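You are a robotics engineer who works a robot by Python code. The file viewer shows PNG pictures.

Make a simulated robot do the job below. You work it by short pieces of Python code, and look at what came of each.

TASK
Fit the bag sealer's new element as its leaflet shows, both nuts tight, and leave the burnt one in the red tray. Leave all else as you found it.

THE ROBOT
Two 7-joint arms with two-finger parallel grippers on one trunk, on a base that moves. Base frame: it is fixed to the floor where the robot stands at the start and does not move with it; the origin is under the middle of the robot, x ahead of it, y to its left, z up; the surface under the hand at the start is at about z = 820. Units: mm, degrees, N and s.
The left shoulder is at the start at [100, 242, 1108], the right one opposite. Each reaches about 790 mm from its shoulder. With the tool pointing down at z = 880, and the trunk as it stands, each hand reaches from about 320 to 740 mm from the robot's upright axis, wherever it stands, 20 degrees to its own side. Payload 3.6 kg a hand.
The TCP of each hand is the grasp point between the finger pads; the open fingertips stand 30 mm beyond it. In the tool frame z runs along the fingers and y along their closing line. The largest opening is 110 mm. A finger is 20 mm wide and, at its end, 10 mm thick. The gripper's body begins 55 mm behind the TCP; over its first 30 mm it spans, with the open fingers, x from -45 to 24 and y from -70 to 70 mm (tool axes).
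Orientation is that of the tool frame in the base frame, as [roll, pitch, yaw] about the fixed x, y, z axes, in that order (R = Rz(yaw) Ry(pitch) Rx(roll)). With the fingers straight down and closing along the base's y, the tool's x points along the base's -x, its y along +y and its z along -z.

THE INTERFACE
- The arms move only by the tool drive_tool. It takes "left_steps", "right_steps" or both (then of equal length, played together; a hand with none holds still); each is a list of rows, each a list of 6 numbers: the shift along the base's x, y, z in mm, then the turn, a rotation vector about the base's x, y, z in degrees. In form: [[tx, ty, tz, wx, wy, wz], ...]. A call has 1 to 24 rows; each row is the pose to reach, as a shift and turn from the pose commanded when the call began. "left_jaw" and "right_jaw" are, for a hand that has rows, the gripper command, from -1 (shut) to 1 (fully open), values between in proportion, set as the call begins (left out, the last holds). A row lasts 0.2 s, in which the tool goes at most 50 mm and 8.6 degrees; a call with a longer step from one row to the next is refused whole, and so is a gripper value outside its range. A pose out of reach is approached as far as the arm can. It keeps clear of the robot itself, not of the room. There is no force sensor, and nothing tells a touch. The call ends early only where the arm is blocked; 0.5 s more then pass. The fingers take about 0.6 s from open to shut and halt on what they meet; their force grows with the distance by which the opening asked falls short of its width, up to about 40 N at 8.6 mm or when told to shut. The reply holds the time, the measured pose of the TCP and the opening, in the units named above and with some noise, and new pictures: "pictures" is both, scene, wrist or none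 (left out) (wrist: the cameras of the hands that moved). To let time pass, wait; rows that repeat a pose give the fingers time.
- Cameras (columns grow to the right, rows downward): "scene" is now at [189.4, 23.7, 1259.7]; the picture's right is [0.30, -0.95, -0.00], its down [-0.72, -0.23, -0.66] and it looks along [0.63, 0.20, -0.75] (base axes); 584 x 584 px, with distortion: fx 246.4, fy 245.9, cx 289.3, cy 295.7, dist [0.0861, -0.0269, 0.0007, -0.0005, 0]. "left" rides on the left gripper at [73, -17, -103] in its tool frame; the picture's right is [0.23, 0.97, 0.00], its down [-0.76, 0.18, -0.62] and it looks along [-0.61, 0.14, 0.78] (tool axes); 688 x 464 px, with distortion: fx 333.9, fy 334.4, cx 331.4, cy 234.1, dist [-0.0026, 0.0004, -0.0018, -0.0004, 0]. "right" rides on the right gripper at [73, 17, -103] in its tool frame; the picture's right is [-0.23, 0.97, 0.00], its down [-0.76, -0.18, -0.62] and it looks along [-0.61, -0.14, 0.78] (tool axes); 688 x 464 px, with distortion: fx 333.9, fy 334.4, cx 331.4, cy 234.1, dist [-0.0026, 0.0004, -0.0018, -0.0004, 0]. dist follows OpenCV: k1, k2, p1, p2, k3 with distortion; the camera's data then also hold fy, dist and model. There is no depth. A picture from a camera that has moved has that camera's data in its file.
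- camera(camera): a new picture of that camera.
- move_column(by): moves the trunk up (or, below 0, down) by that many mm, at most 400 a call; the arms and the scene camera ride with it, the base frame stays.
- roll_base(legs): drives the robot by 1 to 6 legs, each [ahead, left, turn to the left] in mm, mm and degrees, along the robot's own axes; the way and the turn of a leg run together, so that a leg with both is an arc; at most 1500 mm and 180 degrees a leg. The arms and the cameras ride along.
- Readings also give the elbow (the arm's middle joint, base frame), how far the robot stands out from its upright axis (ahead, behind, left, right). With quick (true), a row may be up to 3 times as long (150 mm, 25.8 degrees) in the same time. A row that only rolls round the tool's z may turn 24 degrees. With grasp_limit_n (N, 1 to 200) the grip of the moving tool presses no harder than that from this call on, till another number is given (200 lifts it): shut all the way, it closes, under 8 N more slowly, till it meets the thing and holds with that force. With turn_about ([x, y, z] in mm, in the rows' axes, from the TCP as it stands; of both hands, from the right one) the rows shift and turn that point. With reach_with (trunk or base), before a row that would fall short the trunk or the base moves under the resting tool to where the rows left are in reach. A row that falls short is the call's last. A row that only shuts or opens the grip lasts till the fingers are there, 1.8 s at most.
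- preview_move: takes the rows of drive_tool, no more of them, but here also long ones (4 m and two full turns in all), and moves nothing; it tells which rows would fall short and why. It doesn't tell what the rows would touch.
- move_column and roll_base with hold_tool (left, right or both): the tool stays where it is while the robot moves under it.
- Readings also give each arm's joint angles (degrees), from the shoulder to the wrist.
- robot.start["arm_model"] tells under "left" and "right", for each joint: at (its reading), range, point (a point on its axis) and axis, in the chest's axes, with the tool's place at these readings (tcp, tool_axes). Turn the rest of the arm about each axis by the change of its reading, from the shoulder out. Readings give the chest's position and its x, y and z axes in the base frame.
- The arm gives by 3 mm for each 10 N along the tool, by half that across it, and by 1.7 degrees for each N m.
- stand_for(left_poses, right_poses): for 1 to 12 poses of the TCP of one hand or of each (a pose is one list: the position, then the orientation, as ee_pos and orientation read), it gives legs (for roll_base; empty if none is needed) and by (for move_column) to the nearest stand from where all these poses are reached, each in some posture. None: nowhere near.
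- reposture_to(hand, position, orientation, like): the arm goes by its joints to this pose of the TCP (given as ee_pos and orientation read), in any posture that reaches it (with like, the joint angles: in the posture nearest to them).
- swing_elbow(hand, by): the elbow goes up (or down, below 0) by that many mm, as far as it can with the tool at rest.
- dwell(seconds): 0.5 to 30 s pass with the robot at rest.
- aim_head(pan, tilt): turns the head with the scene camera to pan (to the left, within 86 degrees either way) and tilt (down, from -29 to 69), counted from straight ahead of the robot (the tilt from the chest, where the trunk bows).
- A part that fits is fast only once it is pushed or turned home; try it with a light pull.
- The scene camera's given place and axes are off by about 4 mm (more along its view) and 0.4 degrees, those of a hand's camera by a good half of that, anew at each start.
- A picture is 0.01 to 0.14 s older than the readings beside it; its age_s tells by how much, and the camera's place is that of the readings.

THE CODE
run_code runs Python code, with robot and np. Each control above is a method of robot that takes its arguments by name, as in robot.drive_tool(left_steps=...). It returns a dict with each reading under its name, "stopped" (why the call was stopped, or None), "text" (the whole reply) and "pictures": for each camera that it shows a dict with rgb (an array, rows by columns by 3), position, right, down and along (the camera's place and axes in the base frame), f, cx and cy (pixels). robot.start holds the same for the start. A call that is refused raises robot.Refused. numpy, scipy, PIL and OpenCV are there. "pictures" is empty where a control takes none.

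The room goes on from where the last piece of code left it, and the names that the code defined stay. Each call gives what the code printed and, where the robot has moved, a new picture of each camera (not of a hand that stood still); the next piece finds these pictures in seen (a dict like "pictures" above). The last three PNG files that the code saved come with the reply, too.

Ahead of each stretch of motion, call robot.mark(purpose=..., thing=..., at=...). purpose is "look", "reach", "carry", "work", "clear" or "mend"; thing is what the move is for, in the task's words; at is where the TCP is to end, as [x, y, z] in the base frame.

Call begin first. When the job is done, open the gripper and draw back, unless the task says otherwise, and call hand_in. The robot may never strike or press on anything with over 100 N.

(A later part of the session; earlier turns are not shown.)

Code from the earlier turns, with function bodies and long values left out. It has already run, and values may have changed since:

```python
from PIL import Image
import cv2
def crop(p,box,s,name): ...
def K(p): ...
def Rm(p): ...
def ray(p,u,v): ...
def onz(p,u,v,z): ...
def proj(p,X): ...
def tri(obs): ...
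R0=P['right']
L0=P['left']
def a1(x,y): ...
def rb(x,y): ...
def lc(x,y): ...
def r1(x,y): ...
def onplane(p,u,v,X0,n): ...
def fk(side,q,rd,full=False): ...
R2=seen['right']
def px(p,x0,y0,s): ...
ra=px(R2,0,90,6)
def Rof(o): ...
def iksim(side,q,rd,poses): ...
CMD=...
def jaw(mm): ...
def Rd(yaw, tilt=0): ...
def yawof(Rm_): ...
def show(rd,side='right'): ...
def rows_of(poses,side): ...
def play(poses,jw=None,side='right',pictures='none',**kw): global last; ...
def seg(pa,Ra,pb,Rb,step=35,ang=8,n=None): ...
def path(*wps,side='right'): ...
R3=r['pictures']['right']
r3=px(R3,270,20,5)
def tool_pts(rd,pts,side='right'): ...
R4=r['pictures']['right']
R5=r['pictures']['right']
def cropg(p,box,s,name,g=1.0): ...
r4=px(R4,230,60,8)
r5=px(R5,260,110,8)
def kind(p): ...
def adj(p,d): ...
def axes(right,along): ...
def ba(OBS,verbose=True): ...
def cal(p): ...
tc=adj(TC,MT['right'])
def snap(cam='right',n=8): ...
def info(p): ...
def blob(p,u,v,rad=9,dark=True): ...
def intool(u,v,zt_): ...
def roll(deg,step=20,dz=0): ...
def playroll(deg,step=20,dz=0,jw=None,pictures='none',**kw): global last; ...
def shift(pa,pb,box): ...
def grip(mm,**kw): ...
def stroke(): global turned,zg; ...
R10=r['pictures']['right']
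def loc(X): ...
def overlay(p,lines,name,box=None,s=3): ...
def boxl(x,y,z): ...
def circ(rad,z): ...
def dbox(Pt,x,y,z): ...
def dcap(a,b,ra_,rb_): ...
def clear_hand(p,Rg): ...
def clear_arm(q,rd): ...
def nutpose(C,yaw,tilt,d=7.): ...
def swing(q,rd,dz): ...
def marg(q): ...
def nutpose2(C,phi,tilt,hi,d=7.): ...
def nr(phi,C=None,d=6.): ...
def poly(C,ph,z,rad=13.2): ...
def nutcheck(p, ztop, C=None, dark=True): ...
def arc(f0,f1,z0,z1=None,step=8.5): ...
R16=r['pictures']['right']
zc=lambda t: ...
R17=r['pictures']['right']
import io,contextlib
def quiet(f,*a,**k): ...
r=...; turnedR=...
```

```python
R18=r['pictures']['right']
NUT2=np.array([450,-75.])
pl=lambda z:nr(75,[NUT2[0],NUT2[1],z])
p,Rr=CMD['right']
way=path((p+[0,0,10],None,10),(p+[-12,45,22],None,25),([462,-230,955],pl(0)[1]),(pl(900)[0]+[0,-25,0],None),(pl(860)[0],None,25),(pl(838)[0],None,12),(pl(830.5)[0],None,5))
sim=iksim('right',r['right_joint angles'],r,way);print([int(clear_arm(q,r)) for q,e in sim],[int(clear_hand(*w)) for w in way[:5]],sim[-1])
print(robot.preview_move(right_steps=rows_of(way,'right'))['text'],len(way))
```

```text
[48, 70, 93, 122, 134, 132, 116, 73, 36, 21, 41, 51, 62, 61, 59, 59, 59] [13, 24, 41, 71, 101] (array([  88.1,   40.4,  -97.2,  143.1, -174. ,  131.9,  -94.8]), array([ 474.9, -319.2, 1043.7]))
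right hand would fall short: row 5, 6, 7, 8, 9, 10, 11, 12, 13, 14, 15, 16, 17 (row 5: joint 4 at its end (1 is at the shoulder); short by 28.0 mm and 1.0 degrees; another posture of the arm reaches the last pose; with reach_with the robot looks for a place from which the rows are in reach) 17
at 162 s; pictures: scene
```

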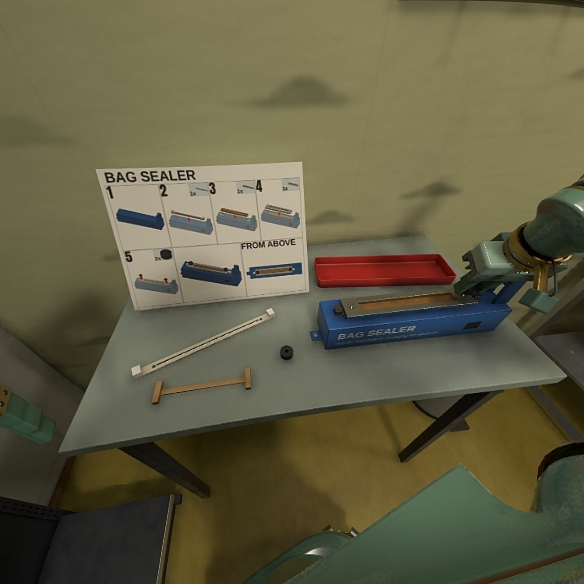

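```python
NUT2=np.array([455,-72.])
pl=lambda z:nr(5,[NUT2[0],NUT2[1],z])
way=path((p+[0,0,10],None,10),(p+[-3,40,20],nr(66)[1],25),([495,-210,960],nr(25)[1]),(pl(905)[0]+[3,-20,0],pl(0)[1]),(pl(860)[0],None,25),(pl(838)[0],None,12),(pl(830.5)[0],None,5))
sim=iksim('right',r['right_joint angles'],r,way);print([int(clear_arm(q,r)) for q,e in sim],[int(clear_hand(*w)) for w in way[:5]],sim[-1])
pv=robot.preview_move(right_steps=rows_of(way,'right'))['text'];print(pv,len(way))
if pv.startswith('every') and min(clear_arm(q,r) for q,e in sim)>15:
    robot.mark(purpose="carry",thing="right nut",at=list(map(float,pl(831)[0])))
    r=play(way,pictures='wrist');R19=r['pictures']['right'];info(R19);print(blob(R19,330,204,11))
```

```text
[48, 71, 95, 108, 106, 97, 80, 56, 33, 21, 30, 53, 82, 88, 97, 97, 98, 99, 99] [13, 26, 44, 71, 97] (array([  80.2,   32.3,  -82.7,  122.6, -176.7,  161.8,  -61.2]), array([ 478.8, -279.5, 1008.5]))
every row is in reach 19
t 166.2 stopped None pos [452.5, -62.5, 853.1] ori [179.8, 22.0, 90.3] open 25.1 
  q [97.1, 31.8, -100.5, 123.5, -142.6, 129.0, -31.4] elbow [497.3, -271.2, 1077.8] cmd [454.9 -63.  852.8]
  cam-tcp [452.53, -62.54, 853.57] minus cmd [-2.4, 0.47, 0.81] [0.14, -0.31, -0.04]
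(np.float64(330.42433120143045), np.float64(204.2274258991816))
at 166 s; pictures: scene, right
```

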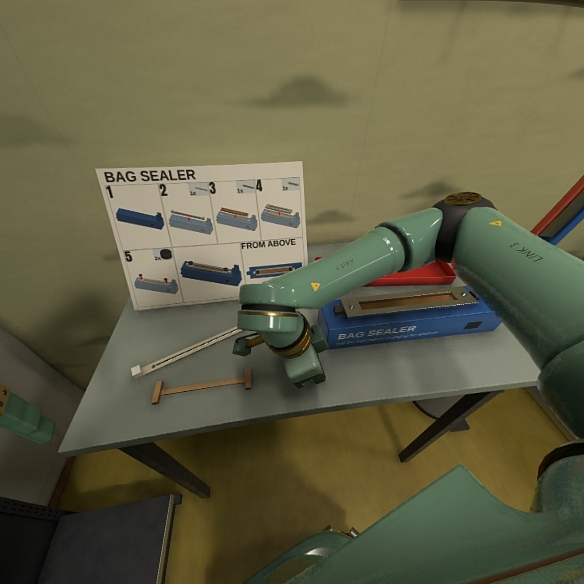

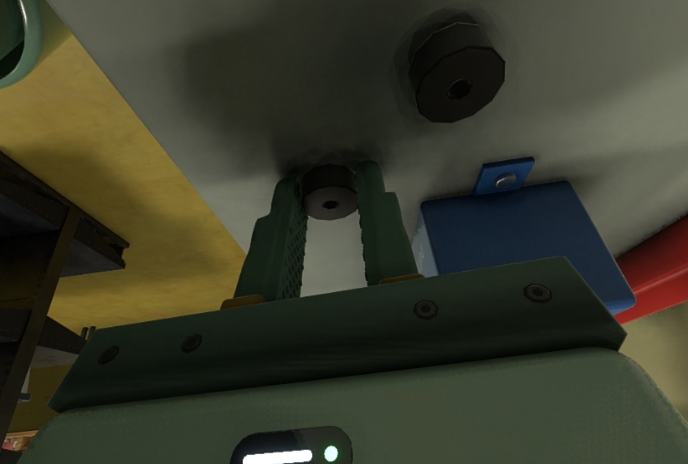

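```python
robot.mark(purpose="clear",thing="right nut",at=[457,-68,900])
r=grip(40,pictures='wrist');R20=r['pictures']['right'];info(R20);print(blob(R20,330,204,11))
SL=np.array([532.0,-163.3]);SR=np.array([513.3,-393.4]);MID=(SL+SR)/2
YA=np.degrees(np.arctan2(*(SL-SR)[::-1]));print(YA,np.linalg.norm(SL-SR),MID)
p,Rr=CMD['right']
r=play(path((p+[0,4,45],None,23)),pictures='wrist');R21=r['pictures']['right']
robot.mark(purpose="reach",thing="frame",at=[MID[0],MID[1],924])
way=path(([490,-120,965],Rd(88,12)),([MID[0]+4,MID[1]+50,965],Rd(YA)))
sim=iksim('right',r['right_joint angles'],r,way);print([int(clear_arm(q,r)) for q,e in sim])
r=play(way,jw=66,pictures='both');R22=r['pictures']['right'];info(R22)
cropg(R22,(190,0,490,280),5,'a.png',.7)
```

```text
t 166.8 stopped None pos [452.9, -62.2, 852.7] ori [179.8, 22.0, 90.3] open 40.1 
  q [97.1, 31.8, -100.6, 123.3, -142.6, 128.9, -31.5] elbow [497.3, -271.2, 1077.8] cmd [454.9 -63.  852.8]
  cam-tcp [453.02, -62.25, 853.12] minus cmd [-1.91, 0.76, 0.36] [0.12, -0.28, -0.03]
(np.float64(329.7855395027984), np.float64(205.1202264740336))
85.35383932856939 230.85861474071092 [ 522.6 -278.4]
t 167.7 stopped None pos [455.0, -59.5, 897.8] ori [179.7, 22.0, 90.5] open 40.1 
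  q [102.9, 31.7, -97.8, 124.6, -137.5, 132.5, -33.5] elbow [497.7, -270.8, 1107.4] cmd [454.9 -59.  897.8]
[82, 55, 36, 27, 37, 56, 60]
t 169.6 stopped None pos [524.9, -228.2, 964.4] ori [-180.0, 0.0, 85.5] open 66.4 
  q [105.9, 76.0, -85.4, 123.7, -124.8, 118.4, -65.1] elbow [359.5, -463.6, 1120.2] cmd [ 526.6 -228.4  965. ]
  cam-tcp [526.47, -227.49, 963.91] minus cmd [-0.18, 0.86, -1.09] [0.16, 0.04, 0.02]
at 170 s; pictures: scene, right, a.png
```

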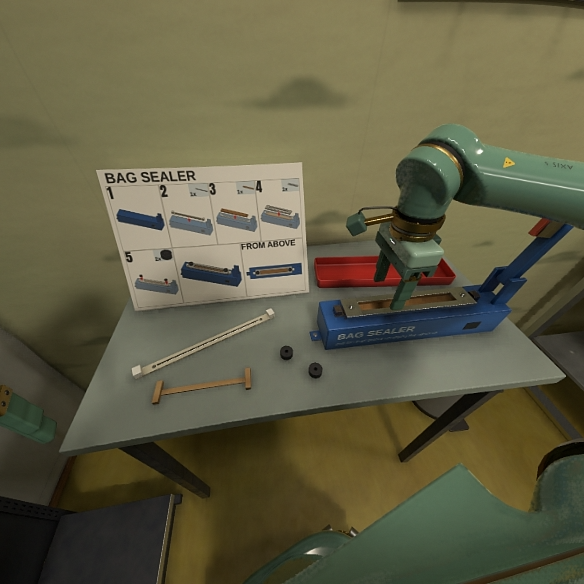

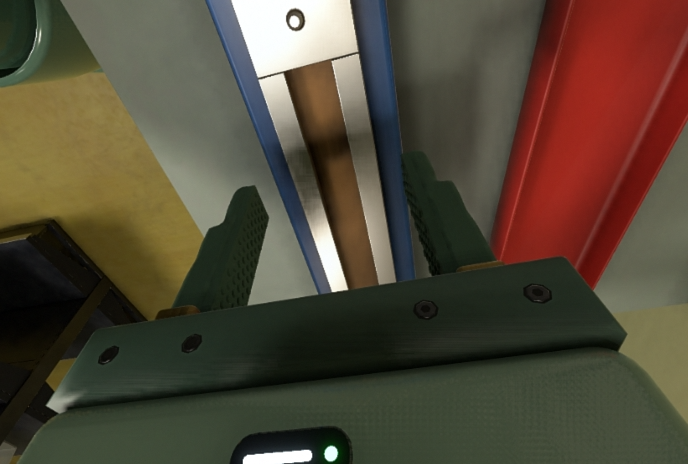

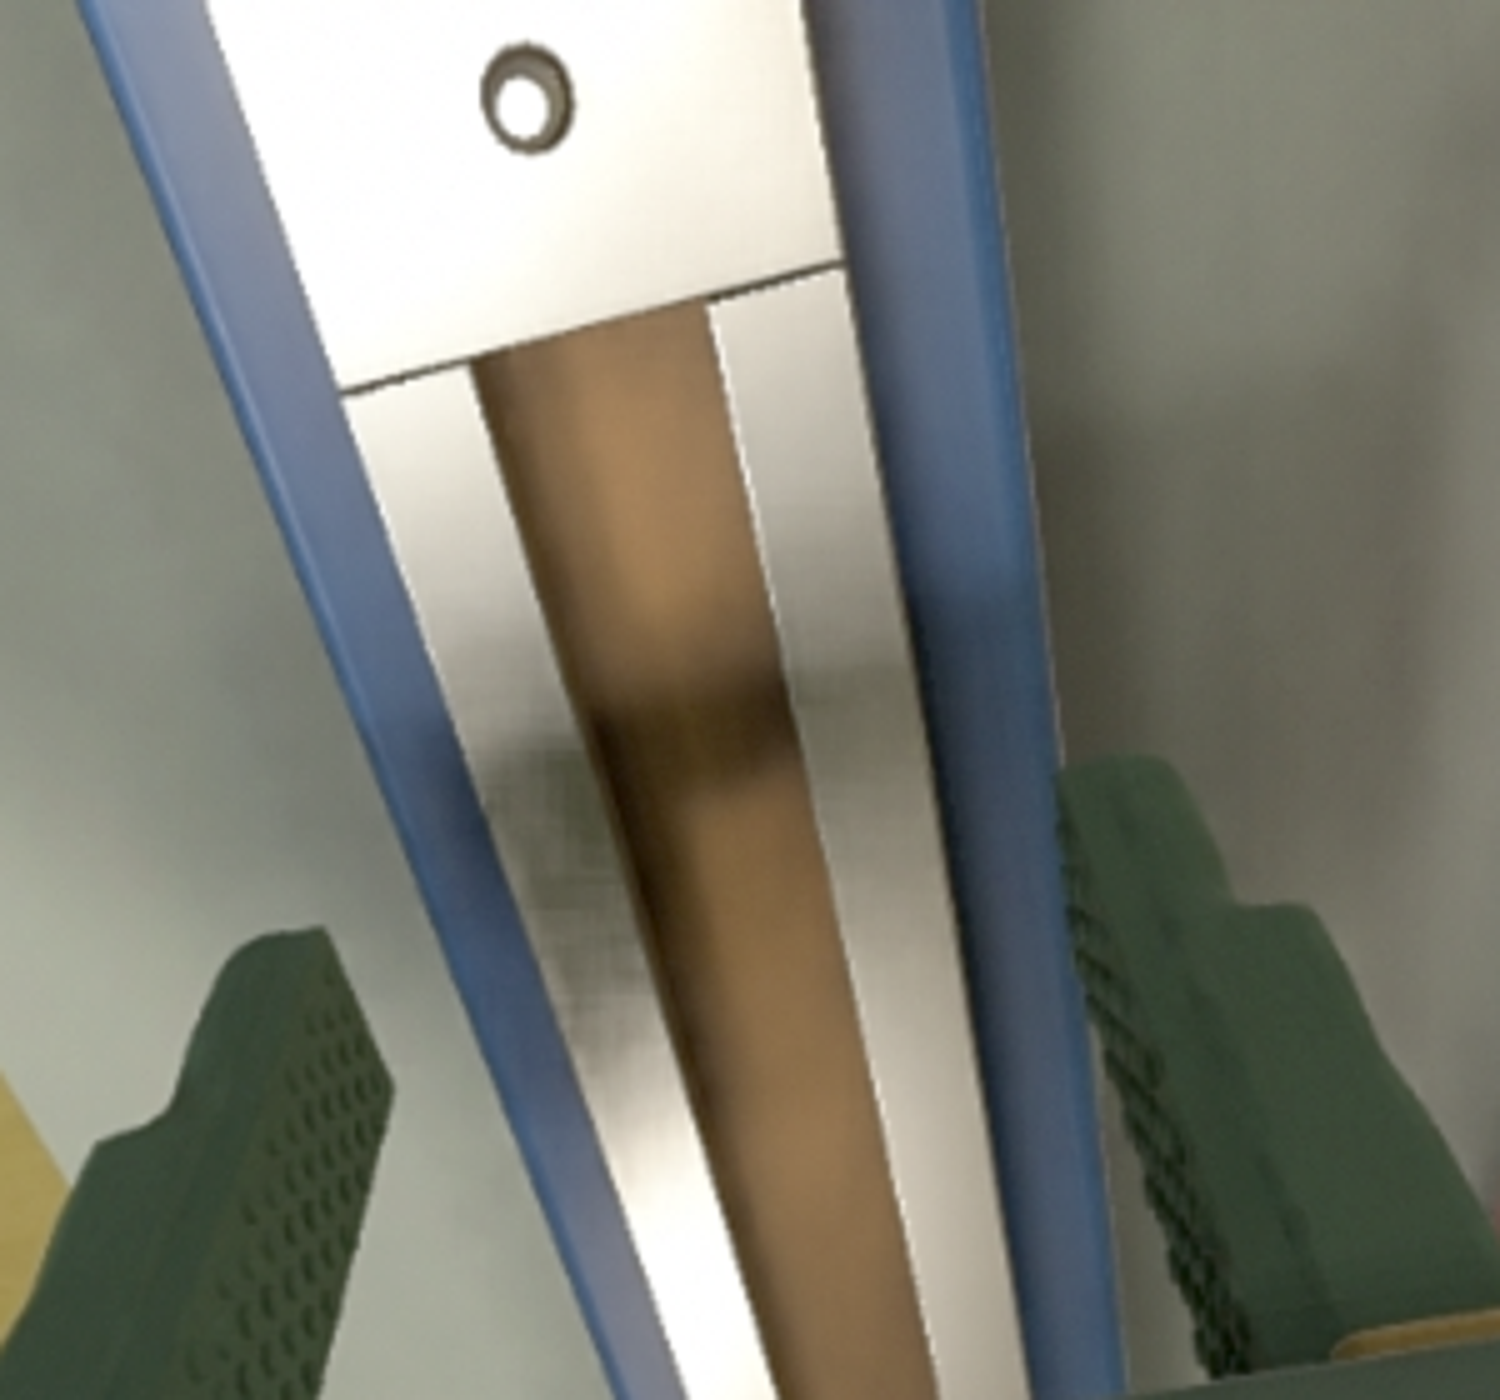

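```python
r22=px(R22,190,0,5);c22=cal(R22)
print('hole',onz(c22,*r22(528,98)[1:],903.3),'edges',onz(c22,*r22(481,100)[1:],903.3),onz(c22,*r22(575,98)[1:],903.3),'tip',onz(c22,*r22(521,107)[1:],908.5),onz(c22,*r22(495,107)[1:],908.5))
r=play(path(([MID[0],MID[1],940],None,28),([MID[0],MID[1],924.5],None,8)),pictures='both');R23=r['pictures']['right'];S9=r['pictures']['scene'];info(R23)
def tl(x0,x1,y,z): return np.array([[x,y,z] for x in np.linspace(x0,x1,8)])
def ovtool(p,lines,name,box=(190,0,490,300),s=4,g=.7):
    im=np.array(Image.fromarray((255*(p['rgb']/255.)**g).astype(np.uint8)).crop(box).resize((int((box[2]-box[0])*s),int((box[3]-box[1])*s)),Image.BICUBIC))
    for L_,col in lines:
        uv=(proj(tc,L_)+.5-np.array(box[:2]))*s
        cv2.polylines(im,[np.round(uv*16).astype(np.int32)],False,col,1,cv2.LINE_AA,4)
    Image.fromarray(im).save(name)
zf=924.5-903.3
ovtool(R23,[(tl(70,-60,y,zf),(255,0,0)) for y in (-23.5,-11,11,23.5)],'a.png')
```

```text
hole [ 531.8 -162.6  903.3] edges [ 528.  -161.5  903.3] [ 535.5 -163.8  903.3] tip [ 531.6 -162.7  908.5] [ 529.6 -162.   908.5]
t 170.9 stopped None pos [520.9, -277.1, 923.9] ori [-179.8, 0.1, 85.3] open 66.4 
  q [100.5, 84.4, -87.6, 123.1, -125.6, 110.3, -70.1] elbow [317.1, -483.6, 1114.2] cmd [ 522.6 -278.4  924.5]
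  cam-tcp [522.18, -278.78, 923.75] minus cmd [-0.47, -0.43, -0.75] [-0.07, 0.16, -0.04]
at 171 s; pictures: scene, right, a.png
```

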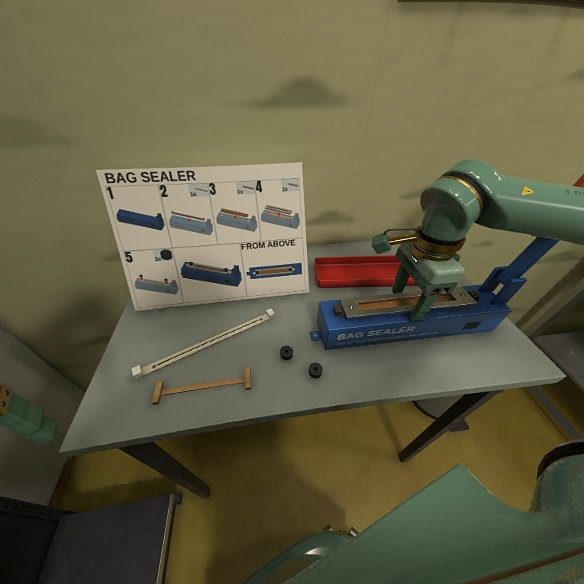

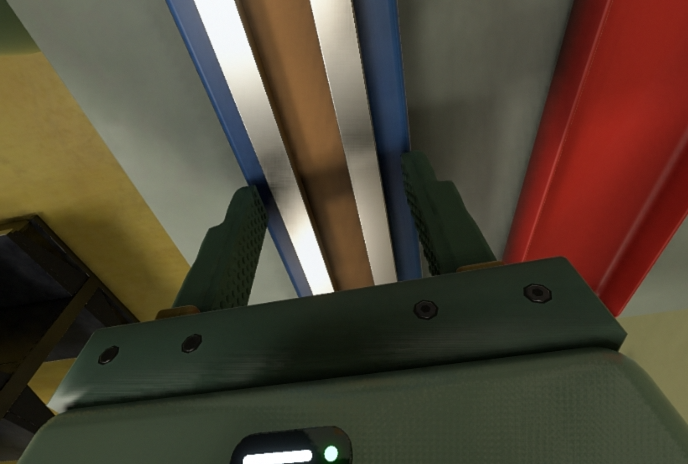

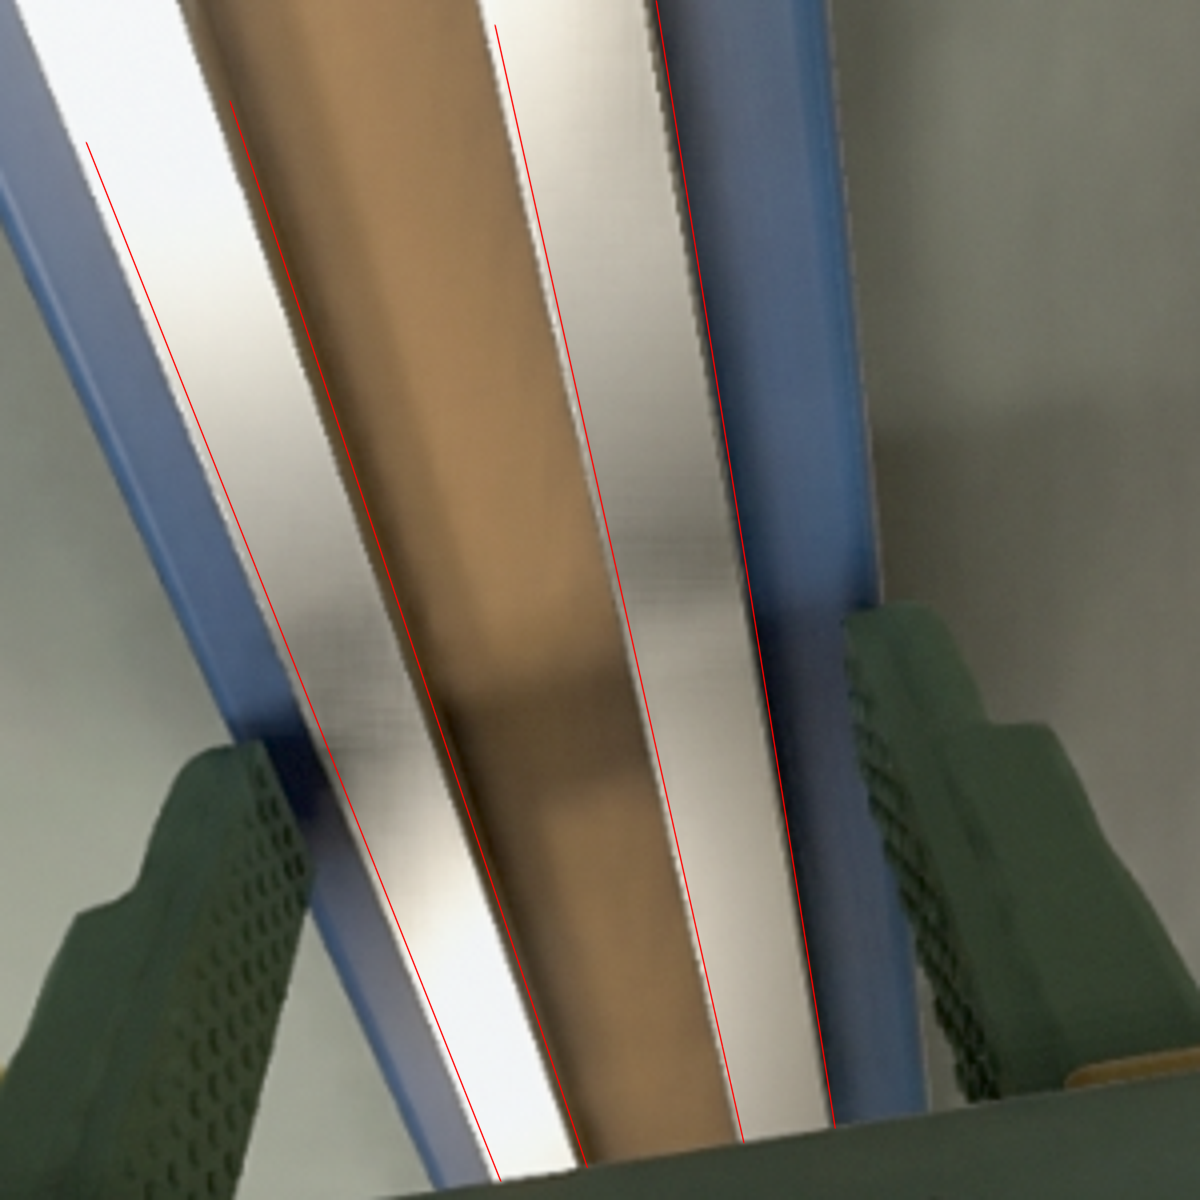

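```python
robot.mark(purpose="carry",thing="frame",at=[437,-272,851])
FG=np.array([MID[0]-.5,MID[1],924.5])
r=play([(FG,Rd(YA))],jw=0,pictures='both');RF0=r['pictures']['right'];SF0=r['pictures']['scene'];info(RF0)
r=play(path((FG+[0,0,16],None,6)),pictures='both');RF1=r['pictures']['right'];SF1=r['pictures']['scene'];info(RF1)
crop(SF0,(325,265,495,345),8,'a.png');crop(SF1,(325,265,495,345),8,'b.png')
```

```text
t 172.0 stopped None pos [521.6, -278.0, 924.4] ori [179.9, 0.0, 85.3] open 47.2 
  q [100.5, 84.6, -87.5, 123.5, -125.7, 110.3, -69.8] elbow [314.4, -482.6, 1112.2] cmd [ 522.1 -278.4  924.5]
  cam-tcp [521.0, -277.39, 924.6] minus cmd [-1.15, 0.96, 0.1] [-0.03, -0.1, -0.08]
t 172.9 stopped None pos [521.2, -278.0, 940.0] ori [179.9, 0.0, 85.3] open 47.2 
  q [102.1, 84.4, -86.1, 123.4, -125.7, 113.8, -71.6] elbow [316.6, -484.2, 1112.5] cmd [ 522.1 -278.4  940.5]
  cam-tcp [522.65, -279.6, 939.95] minus cmd [0.5, -1.25, -0.55] [-0.09, -0.14, -0.1]
at 173 s; pictures: scene, right, a.png, b.png
```

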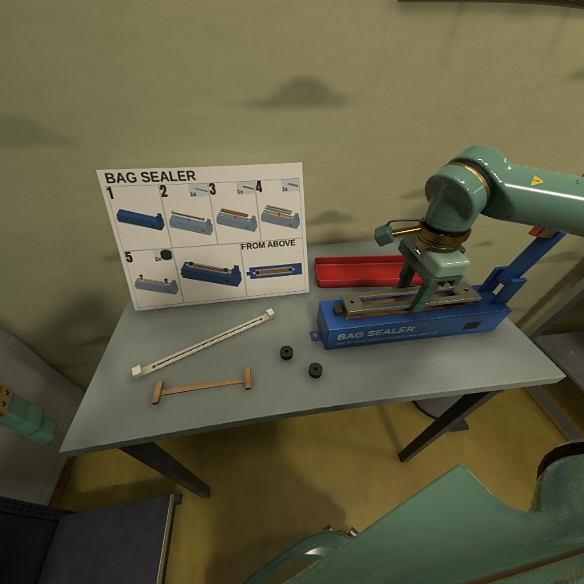

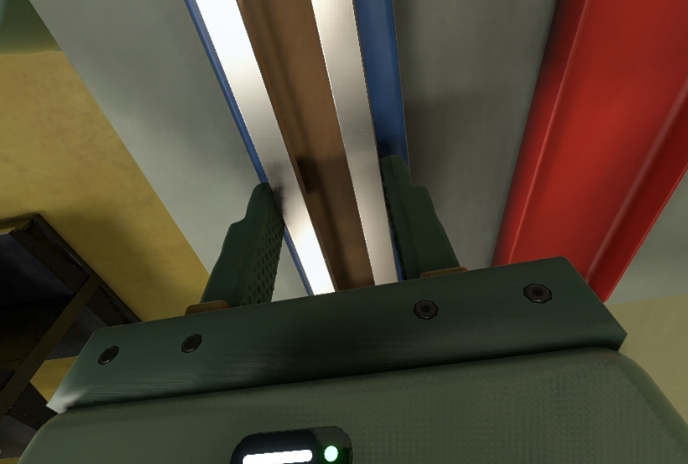

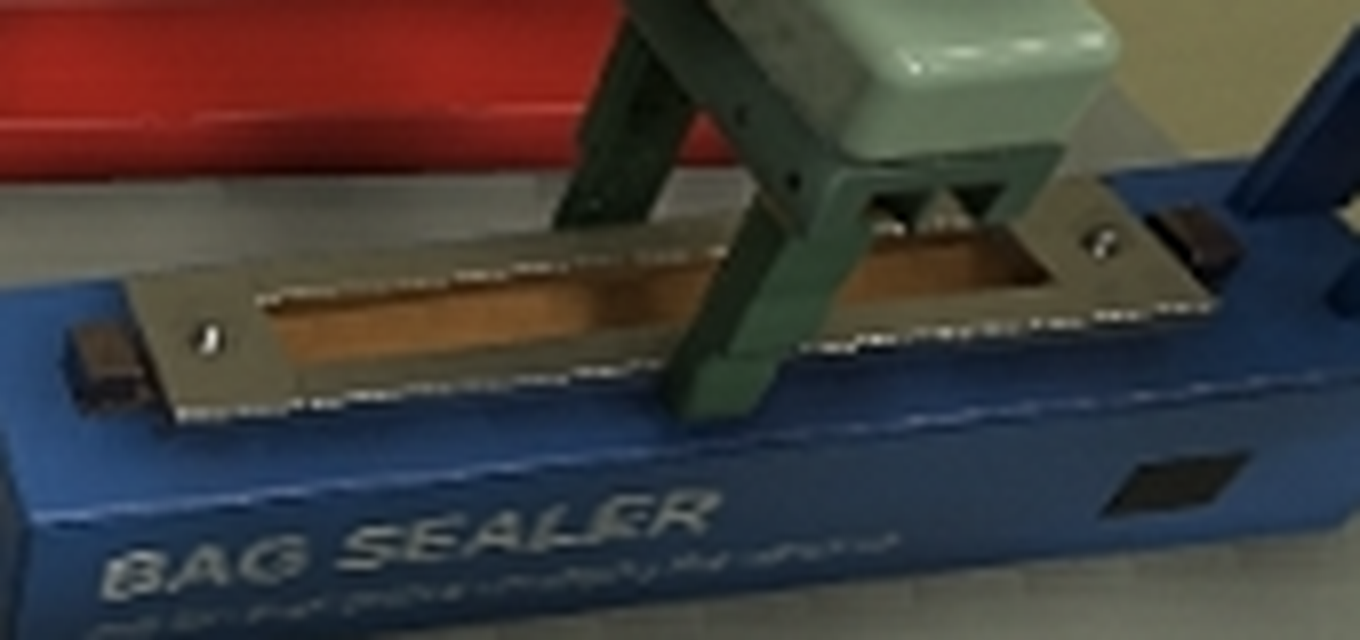

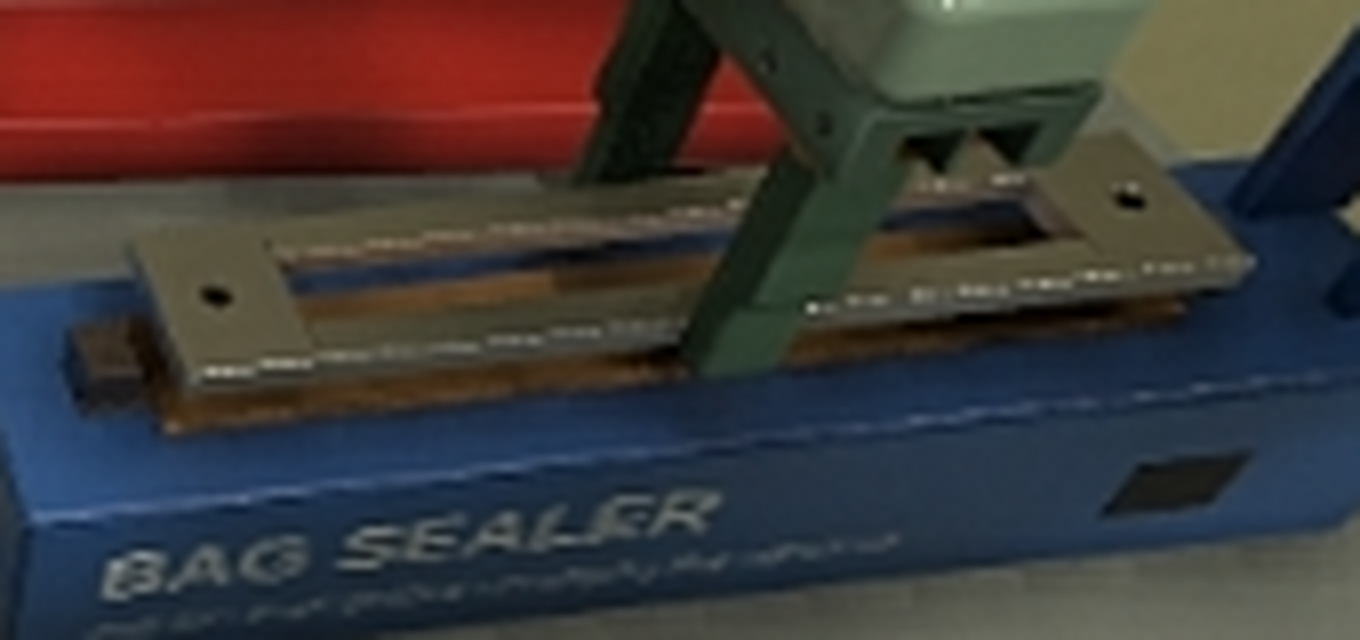

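```python
cs=cal(SF1)
print([onz(cs,u,v,820) for u,v in ((560,380),(400,402),(62,451))],[onz(cal(R23),u,v,820) for u,v in ((20,12),(205,258))],[onz(cal(R23),u,v,888) for u,v in ((165,0),(240,165),(397,5),(410,140))])
FP=np.array([430,-271,850.6])
way=path((FG+[0,0,24],None),([490,-274,952],None,20),([440,-272,935],None,26),([FP[0],FP[1],900],None,20),([FP[0],FP[1],860],None,20),(FP,None,5))
sim=iksim('right',r['right_joint angles'],r,way);print([int(clear_arm(q,r)) for q,e in sim],sim[-1])
pv=robot.preview_move(right_steps=rows_of(way,'right'))['text'];print(pv,len(way))
```

```text
[array([ 346.4, -502.4,  820. ]), array([ 368.2, -201.3,  820. ]), array([423.6, 341.7, 820. ])] [array([ 386.7, -170.3,  820. ]), array([ 385.7, -352.7,  820. ])] [array([ 490. , -193.5,  888. ]), array([ 485.2, -257.2,  888. ]), array([ 565.6, -219.3,  888. ]), array([ 561.7, -269.3,  888. ])]
[59, 68, 78, 88, 99, 110, 113, 115, 114, 112, 111, 110] (array([  92.9,   93.9,  -98.7,  140.7, -131.9,   93.2,  -52.8]), array([ 266.9, -500.7, 1107.3]))
every row is in reach 12
at 173 s; pictures: scene
```

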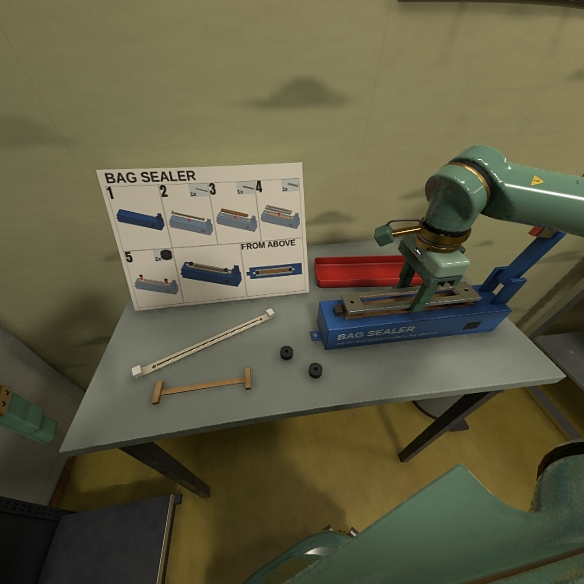

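```python
FP=np.array([428,-271,850.6])
way=path((FG+[0,0,24],None),([490,-274,952],None,20),([440,-272,935],None,26),([FP[0],FP[1],900],None,20),([FP[0],FP[1],860],None,20),(FP,None,5))
r=play(way,pictures='both');RF2=r['pictures']['right'];SF2=r['pictures']['scene'];info(RF2)
crop(SF2,(310,250,540,410),6,'a.png')
```

```text
t 175.6 stopped None pos [426.1, -271.0, 850.4] ori [179.9, 0.0, 85.3] open 47.2 
  q [90.1, 95.0, -95.3, 142.0, -131.8, 93.6, -52.8] elbow [262.0, -498.6, 1106.1] cmd [ 428.  -271.   850.6]
  cam-tcp [427.05, -271.37, 850.8] minus cmd [-0.95, -0.37, 0.2] [-0.1, -0.05, 0.03]
at 176 s; pictures: scene, right, a.png
```

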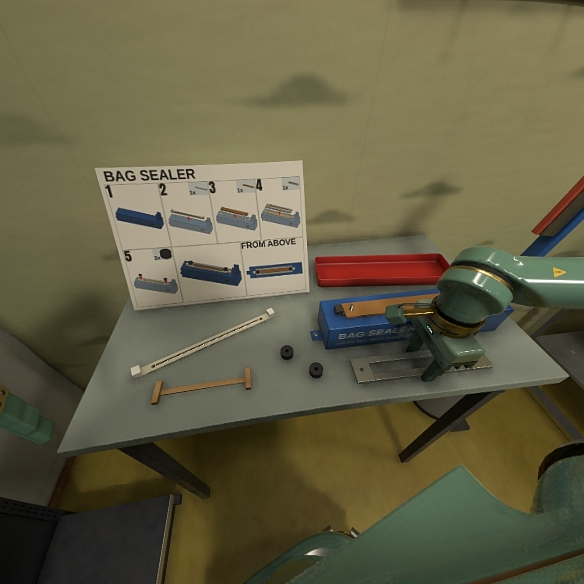

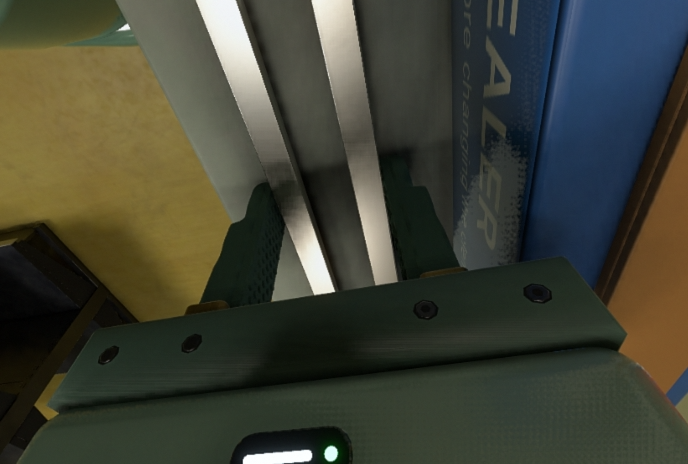

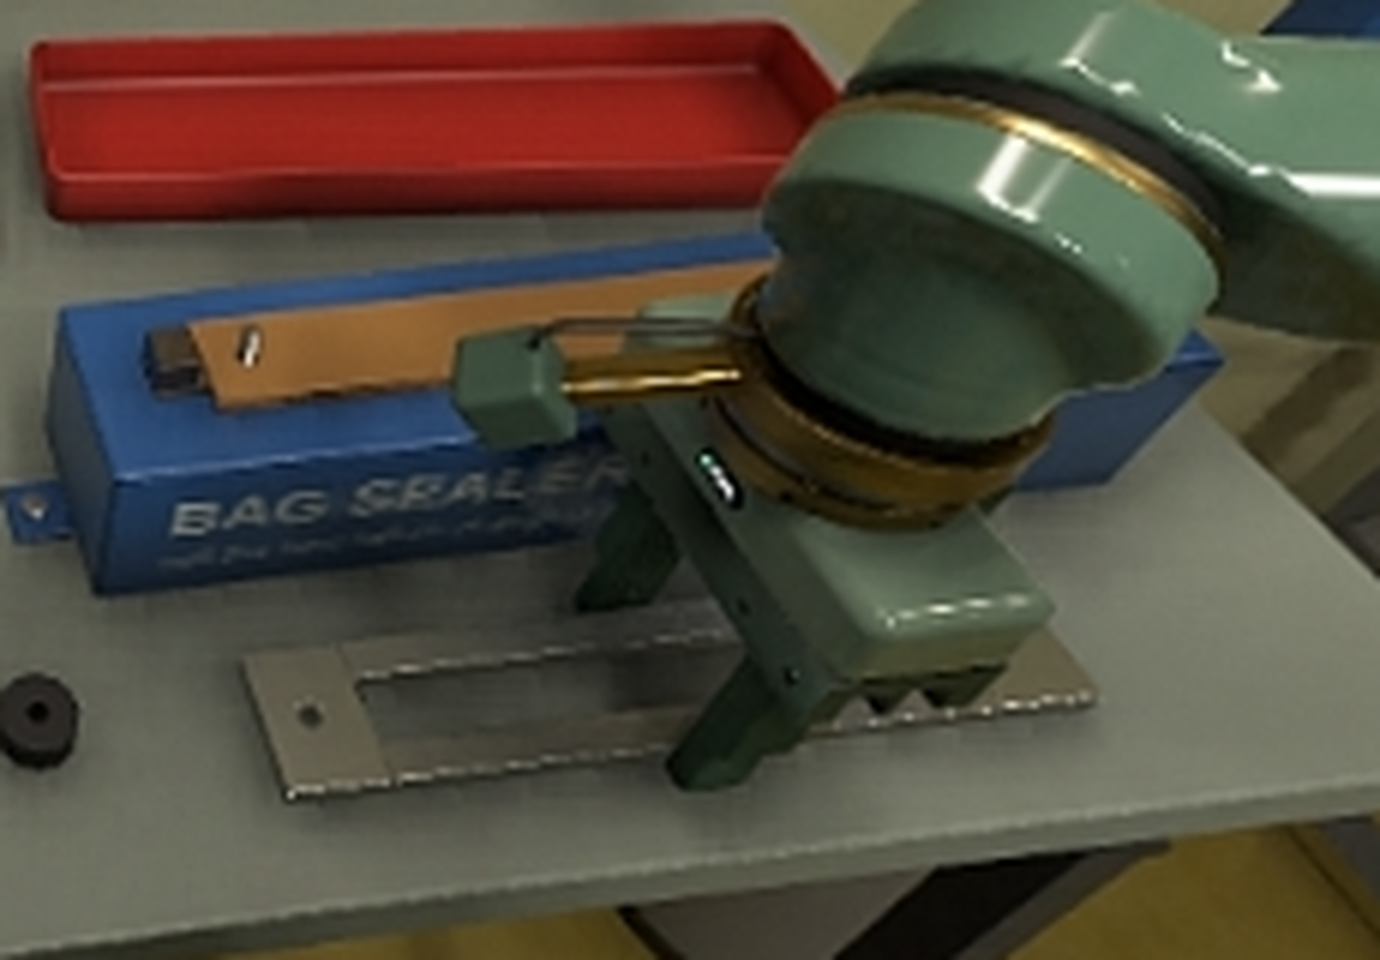

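```python
robot.mark(purpose="clear",thing="frame",at=[430,-268,930])
r=grip(58,pictures='wrist');RF3=r['pictures']['right'];info(RF3)
print(shift(RF2,RF3,(455,20,530,240)))
r=play(path((FP+[0,0,40],None,20),([434,-262,935],None,25)))
robot.mark(purpose="reach",thing="cover",at=[MID[0],MID[1],920])
r=play(path(([480,-240,958],None,26),([MID[0]+4.5,MID[1]+55,955],None,26)),jw=56,pictures='both');R24=r['pictures']['right'];S10=r['pictures']['scene'];info(R24)
cropg(R24,(190,0,490,280),5,'a.png',.7)
cropg(RF3,(520,0,688,330),4,'b.png',.6)
```

```text
t 176.2 stopped None pos [426.4, -270.9, 850.2] ori [179.9, 0.0, 85.3] open 58.4 
  q [90.1, 94.9, -95.3, 141.9, -131.8, 93.5, -52.8] elbow [262.0, -498.6, 1106.1] cmd [ 428.  -271.   850.6]
  cam-tcp [427.41, -271.26, 850.61] minus cmd [-0.59, -0.26, 0.01] [-0.1, -0.02, 0.04]
(np.float64(-1.03), np.float64(0.62), 0.73)
t 178.1 stopped None pos [432.9, -262.2, 934.2] ori [-180.0, 0.0, 85.3] open 58.4 
  q [97.1, 94.3, -80.7, 143.0, -123.6, 112.2, -61.0] elbow [269.8, -498.5, 1113.4] cmd [ 434. -262.  935.]
t 179.6 stopped None pos [526.1, -221.9, 954.4] ori [-179.9, 0.2, 85.3] open 56.3 
  q [98.4, 74.9, -77.8, 124.1, -127.6, 120.4, -64.9] elbow [361.8, -457.0, 1107.8] cmd [ 527.1 -223.4  955. ]
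  cam-tcp [527.21, -222.79, 955.94] minus cmd [0.06, 0.56, 0.94] [0.0, 0.1, -0.18]
at 180 s; pictures: scene, right, a.png, b.png
```

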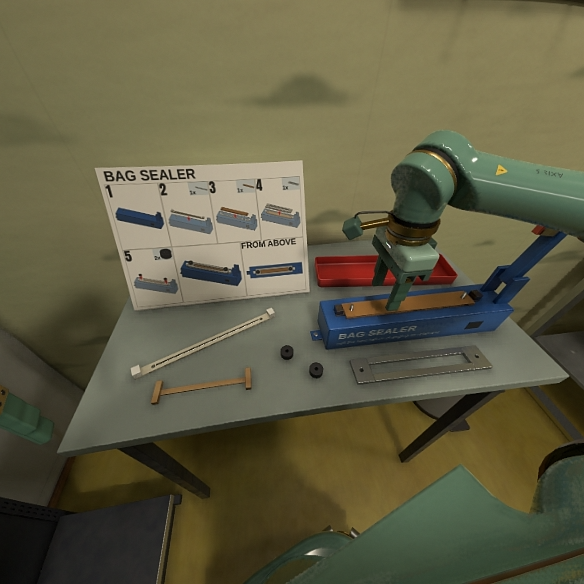

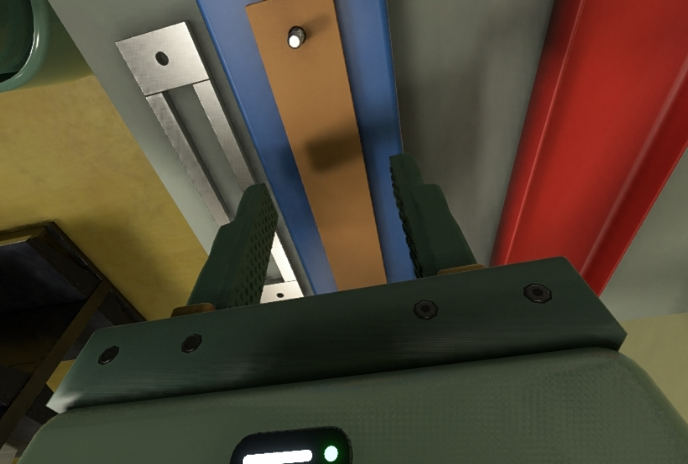

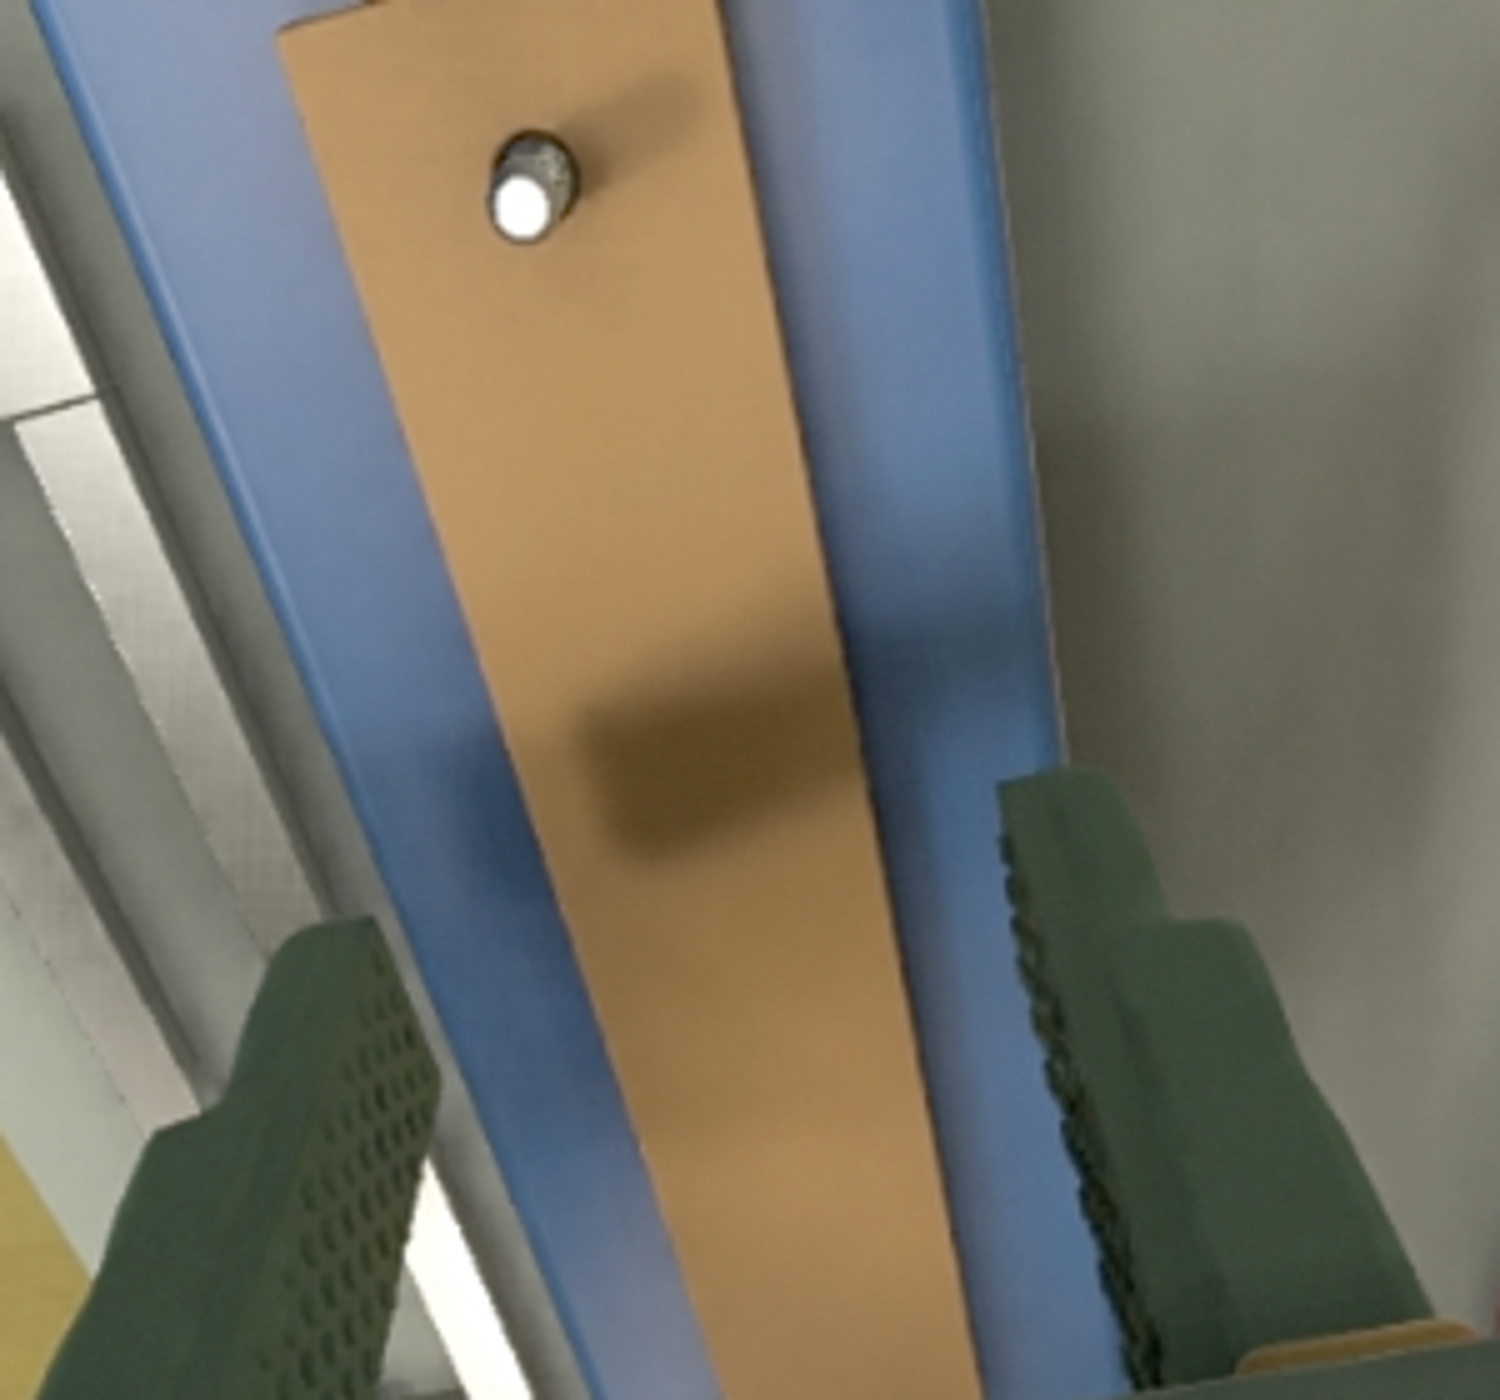

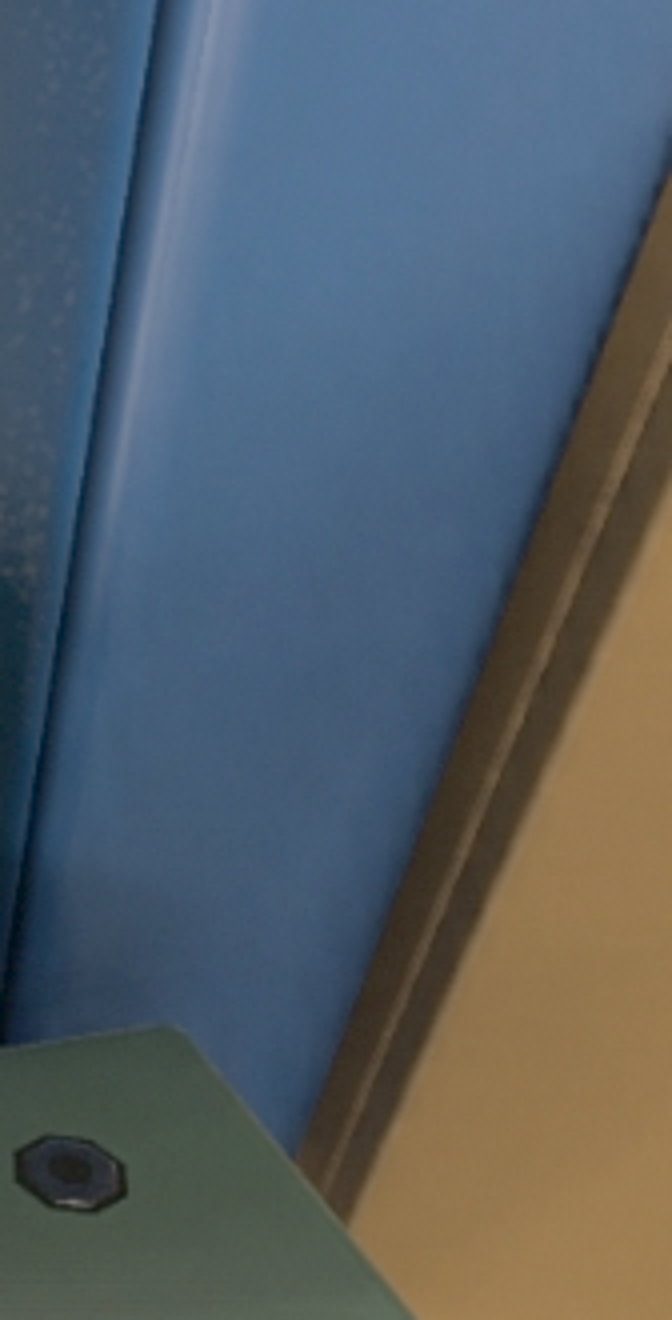

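```python
aa=np.r_[(SR-SL)/np.linalg.norm(SR-SL),0];nn=np.array([-aa[1],aa[0],0]);O=np.r_[MID,0]
def loc(X): return np.array([(X-O)@aa,(X-O)@nn,X[2]])
r24=px(R24,190,0,5);c24=cal(R24);rf3=px(RF3,520,0,4);cf3=cal(RF3)
for z in (894,896):
    print(z,[loc(onz(c24,*r24(*q)[1:],z)) for q in ((277,35),(722,1398),(720,0),(981,1398),(535,176),(491,180),(579,176))])
print('tip',[loc(onz(c24,*r24(521,208)[1:],z)) for z in (906,909,912)])
for n,q in dict(a=(500,620),b=(540,650),c=(548,660),d=(580,680)).items(): print(n,[loc(onplane(cf3,*rf3(*q)[1:],O+nn*off,nn)) for off in (-18,-9)])
print('body edge',loc(onplane(cf3,*rf3(100,480)[1:],O+nn*-40,nn)))
# body top corners from several views
r10=px(R10,150,70,5)
print(tri([(cal(R4),*r4(62,120)[1:]),(cal(R3),*r3(682,325)[1:]),(cal(R5),*r5(205,908)[1:])]))
print(tri([(cal(R3),*r3(66,400)[1:]),(cal(R10),*r10(1050,25)[1:]),(cal(R2),*ra(1027,325)[1:])]))
r16=px(R16,230,110,5);c16=cal(R16)
for n,q in dict(frtop=(222,214),frbot=(220,150)).items(): print(n,loc(onplane(c16,*r16(*q)[1:],O+nn*-23.5,nn)))
for n,q in dict(blktop=(141,383),blkbot=(140,285),elbot=(142,256)).items(): print(n,loc(onplane(c16,*r16(*q)[1:],O+nn*-8.7,nn)))
print('frame holes',onz(c24,*blob(R24,161,58,11),828),onz(c24,*blob(R24,280,295,6),828))
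```

```text
894 [array([-129.5,  -18.7,  894. ]), array([ 35.6, -19.7, 894. ]), array([-123.4,   17.4,  894. ]), array([ 44.2,  16.3, 894. ]), array([-115.,   -1.,  894.]), array([-115.6,   -4.8,  894. ]), array([-114.1,    2.7,  894. ])]
896 [array([-129.6,  -18.2,  896. ]), array([ 33.6, -19.2, 896. ]), array([-123.5,   17.4,  896. ]), array([ 42. ,  16.4, 896. ]), array([-115.2,   -0.7,  896. ]), array([-115.8,   -4.5,  896. ]), array([-114.4,    2.9,  896. ])]
tip [array([-114.5,   -1.3,  906. ]), array([-114.9,   -0.9,  909. ]), array([-115.2,   -0.5,  912. ])]
a [array([-31.3, -18. , 887.7]), array([-24.2,  -9. , 877.5])]
b [array([-31.1, -18. , 890.7]), array([-23.9,  -9. , 880.9])]
c [array([-30.8, -18. , 891.4]), array([-23.6,  -9. , 881.7])]
d [array([-30.8, -18. , 893.5]), array([-23.6,  -9. , 884.2])]
body edge [-44.1 -40.  887. ]
(array([ 574.8, -113.5,  886.8]), [array([-0.5, -0.8]), array([-1. ,  0.5]), array([-0.2,  0.2])])
(array([ 498.6, -107.1,  887. ]), [array([-0. , -0.4]), array([-0.3, -0.2]), array([-0.1,  0.2])])
frtop [130.5 -23.5 902.7]
frbot [130.7 -23.5 895.2]
blktop [147.8  -8.7 903.8]
blkbot [148.2  -8.7 891.6]
elbot [148.1  -8.7 887.9]
frame holes [ 437.1 -156.2  828. ] [ 416.8 -387.8  828. ]
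at 180 s; pictures: none, as the robot has not moved
```

```python
c0=cal(R0);c2=cal(R2)
for n,q in dict(Lf1=(1310,128),Lf2=(1361,122),Lb1=(1222,346),Lb2=(1275,343),Rf1=(411,265),Rf2=(464,258),Rb1=(394,463),Rb2=(440,459)).items(): print(n,onz(c0,*rb(*q)[1:],828))
print(tri([(c0,*rb(1360,122)[1:]),(cal(L0),*lc(1094,378)[1:])]),tri([(c0,*rb(410,265)[1:]),(cal(L0),*lc(117,110)[1:])]))
CG=np.array([MID[0]-.7,MID[1],919.8])
r=play(path((CG+[0,0,16],None,30),(CG,None,8)),pictures='both');R25=r['pictures']['right'];info(R25)
ovtool(R25,[(tl(70,-60,y,919.8-895),(255,0,0)) for y in (-18,18)],'a.png')
```

```text
Lf1 [463.4 213.  828. ]
Lf2 [464.5 221.8 828. ]
Lb1 [502.9 210.  828. ]
Lb2 [504.7 220.  828. ]
Rf1 [450.3  53.1 828. ]
Rf2 [451.3  62.9 828. ]
Rb1 [489.8  50.7 828. ]
Rb2 [491.1  59.9 828. ]
(array([464.3, 222. , 827.4]), [array([-0.1, -0.3]), array([0. , 0.4])]) (array([451. ,  53.3, 827. ]), [array([0.1, 0.3]), array([-0.1, -0.4])])
t 180.9 stopped None pos [522.0, -279.6, 920.1] ori [180.0, 0.1, 85.3] open 56.3 
  q [93.0, 84.6, -79.5, 123.5, -126.6, 111.3, -70.5] elbow [318.7, -483.1, 1104.6] cmd [ 521.9 -278.4  919.8]
  cam-tcp [523.1, -278.48, 920.32] minus cmd [1.15, -0.13, 0.52] [-0.09, 0.03, -0.14]
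at 181 s; pictures: scene, right, a.png
```

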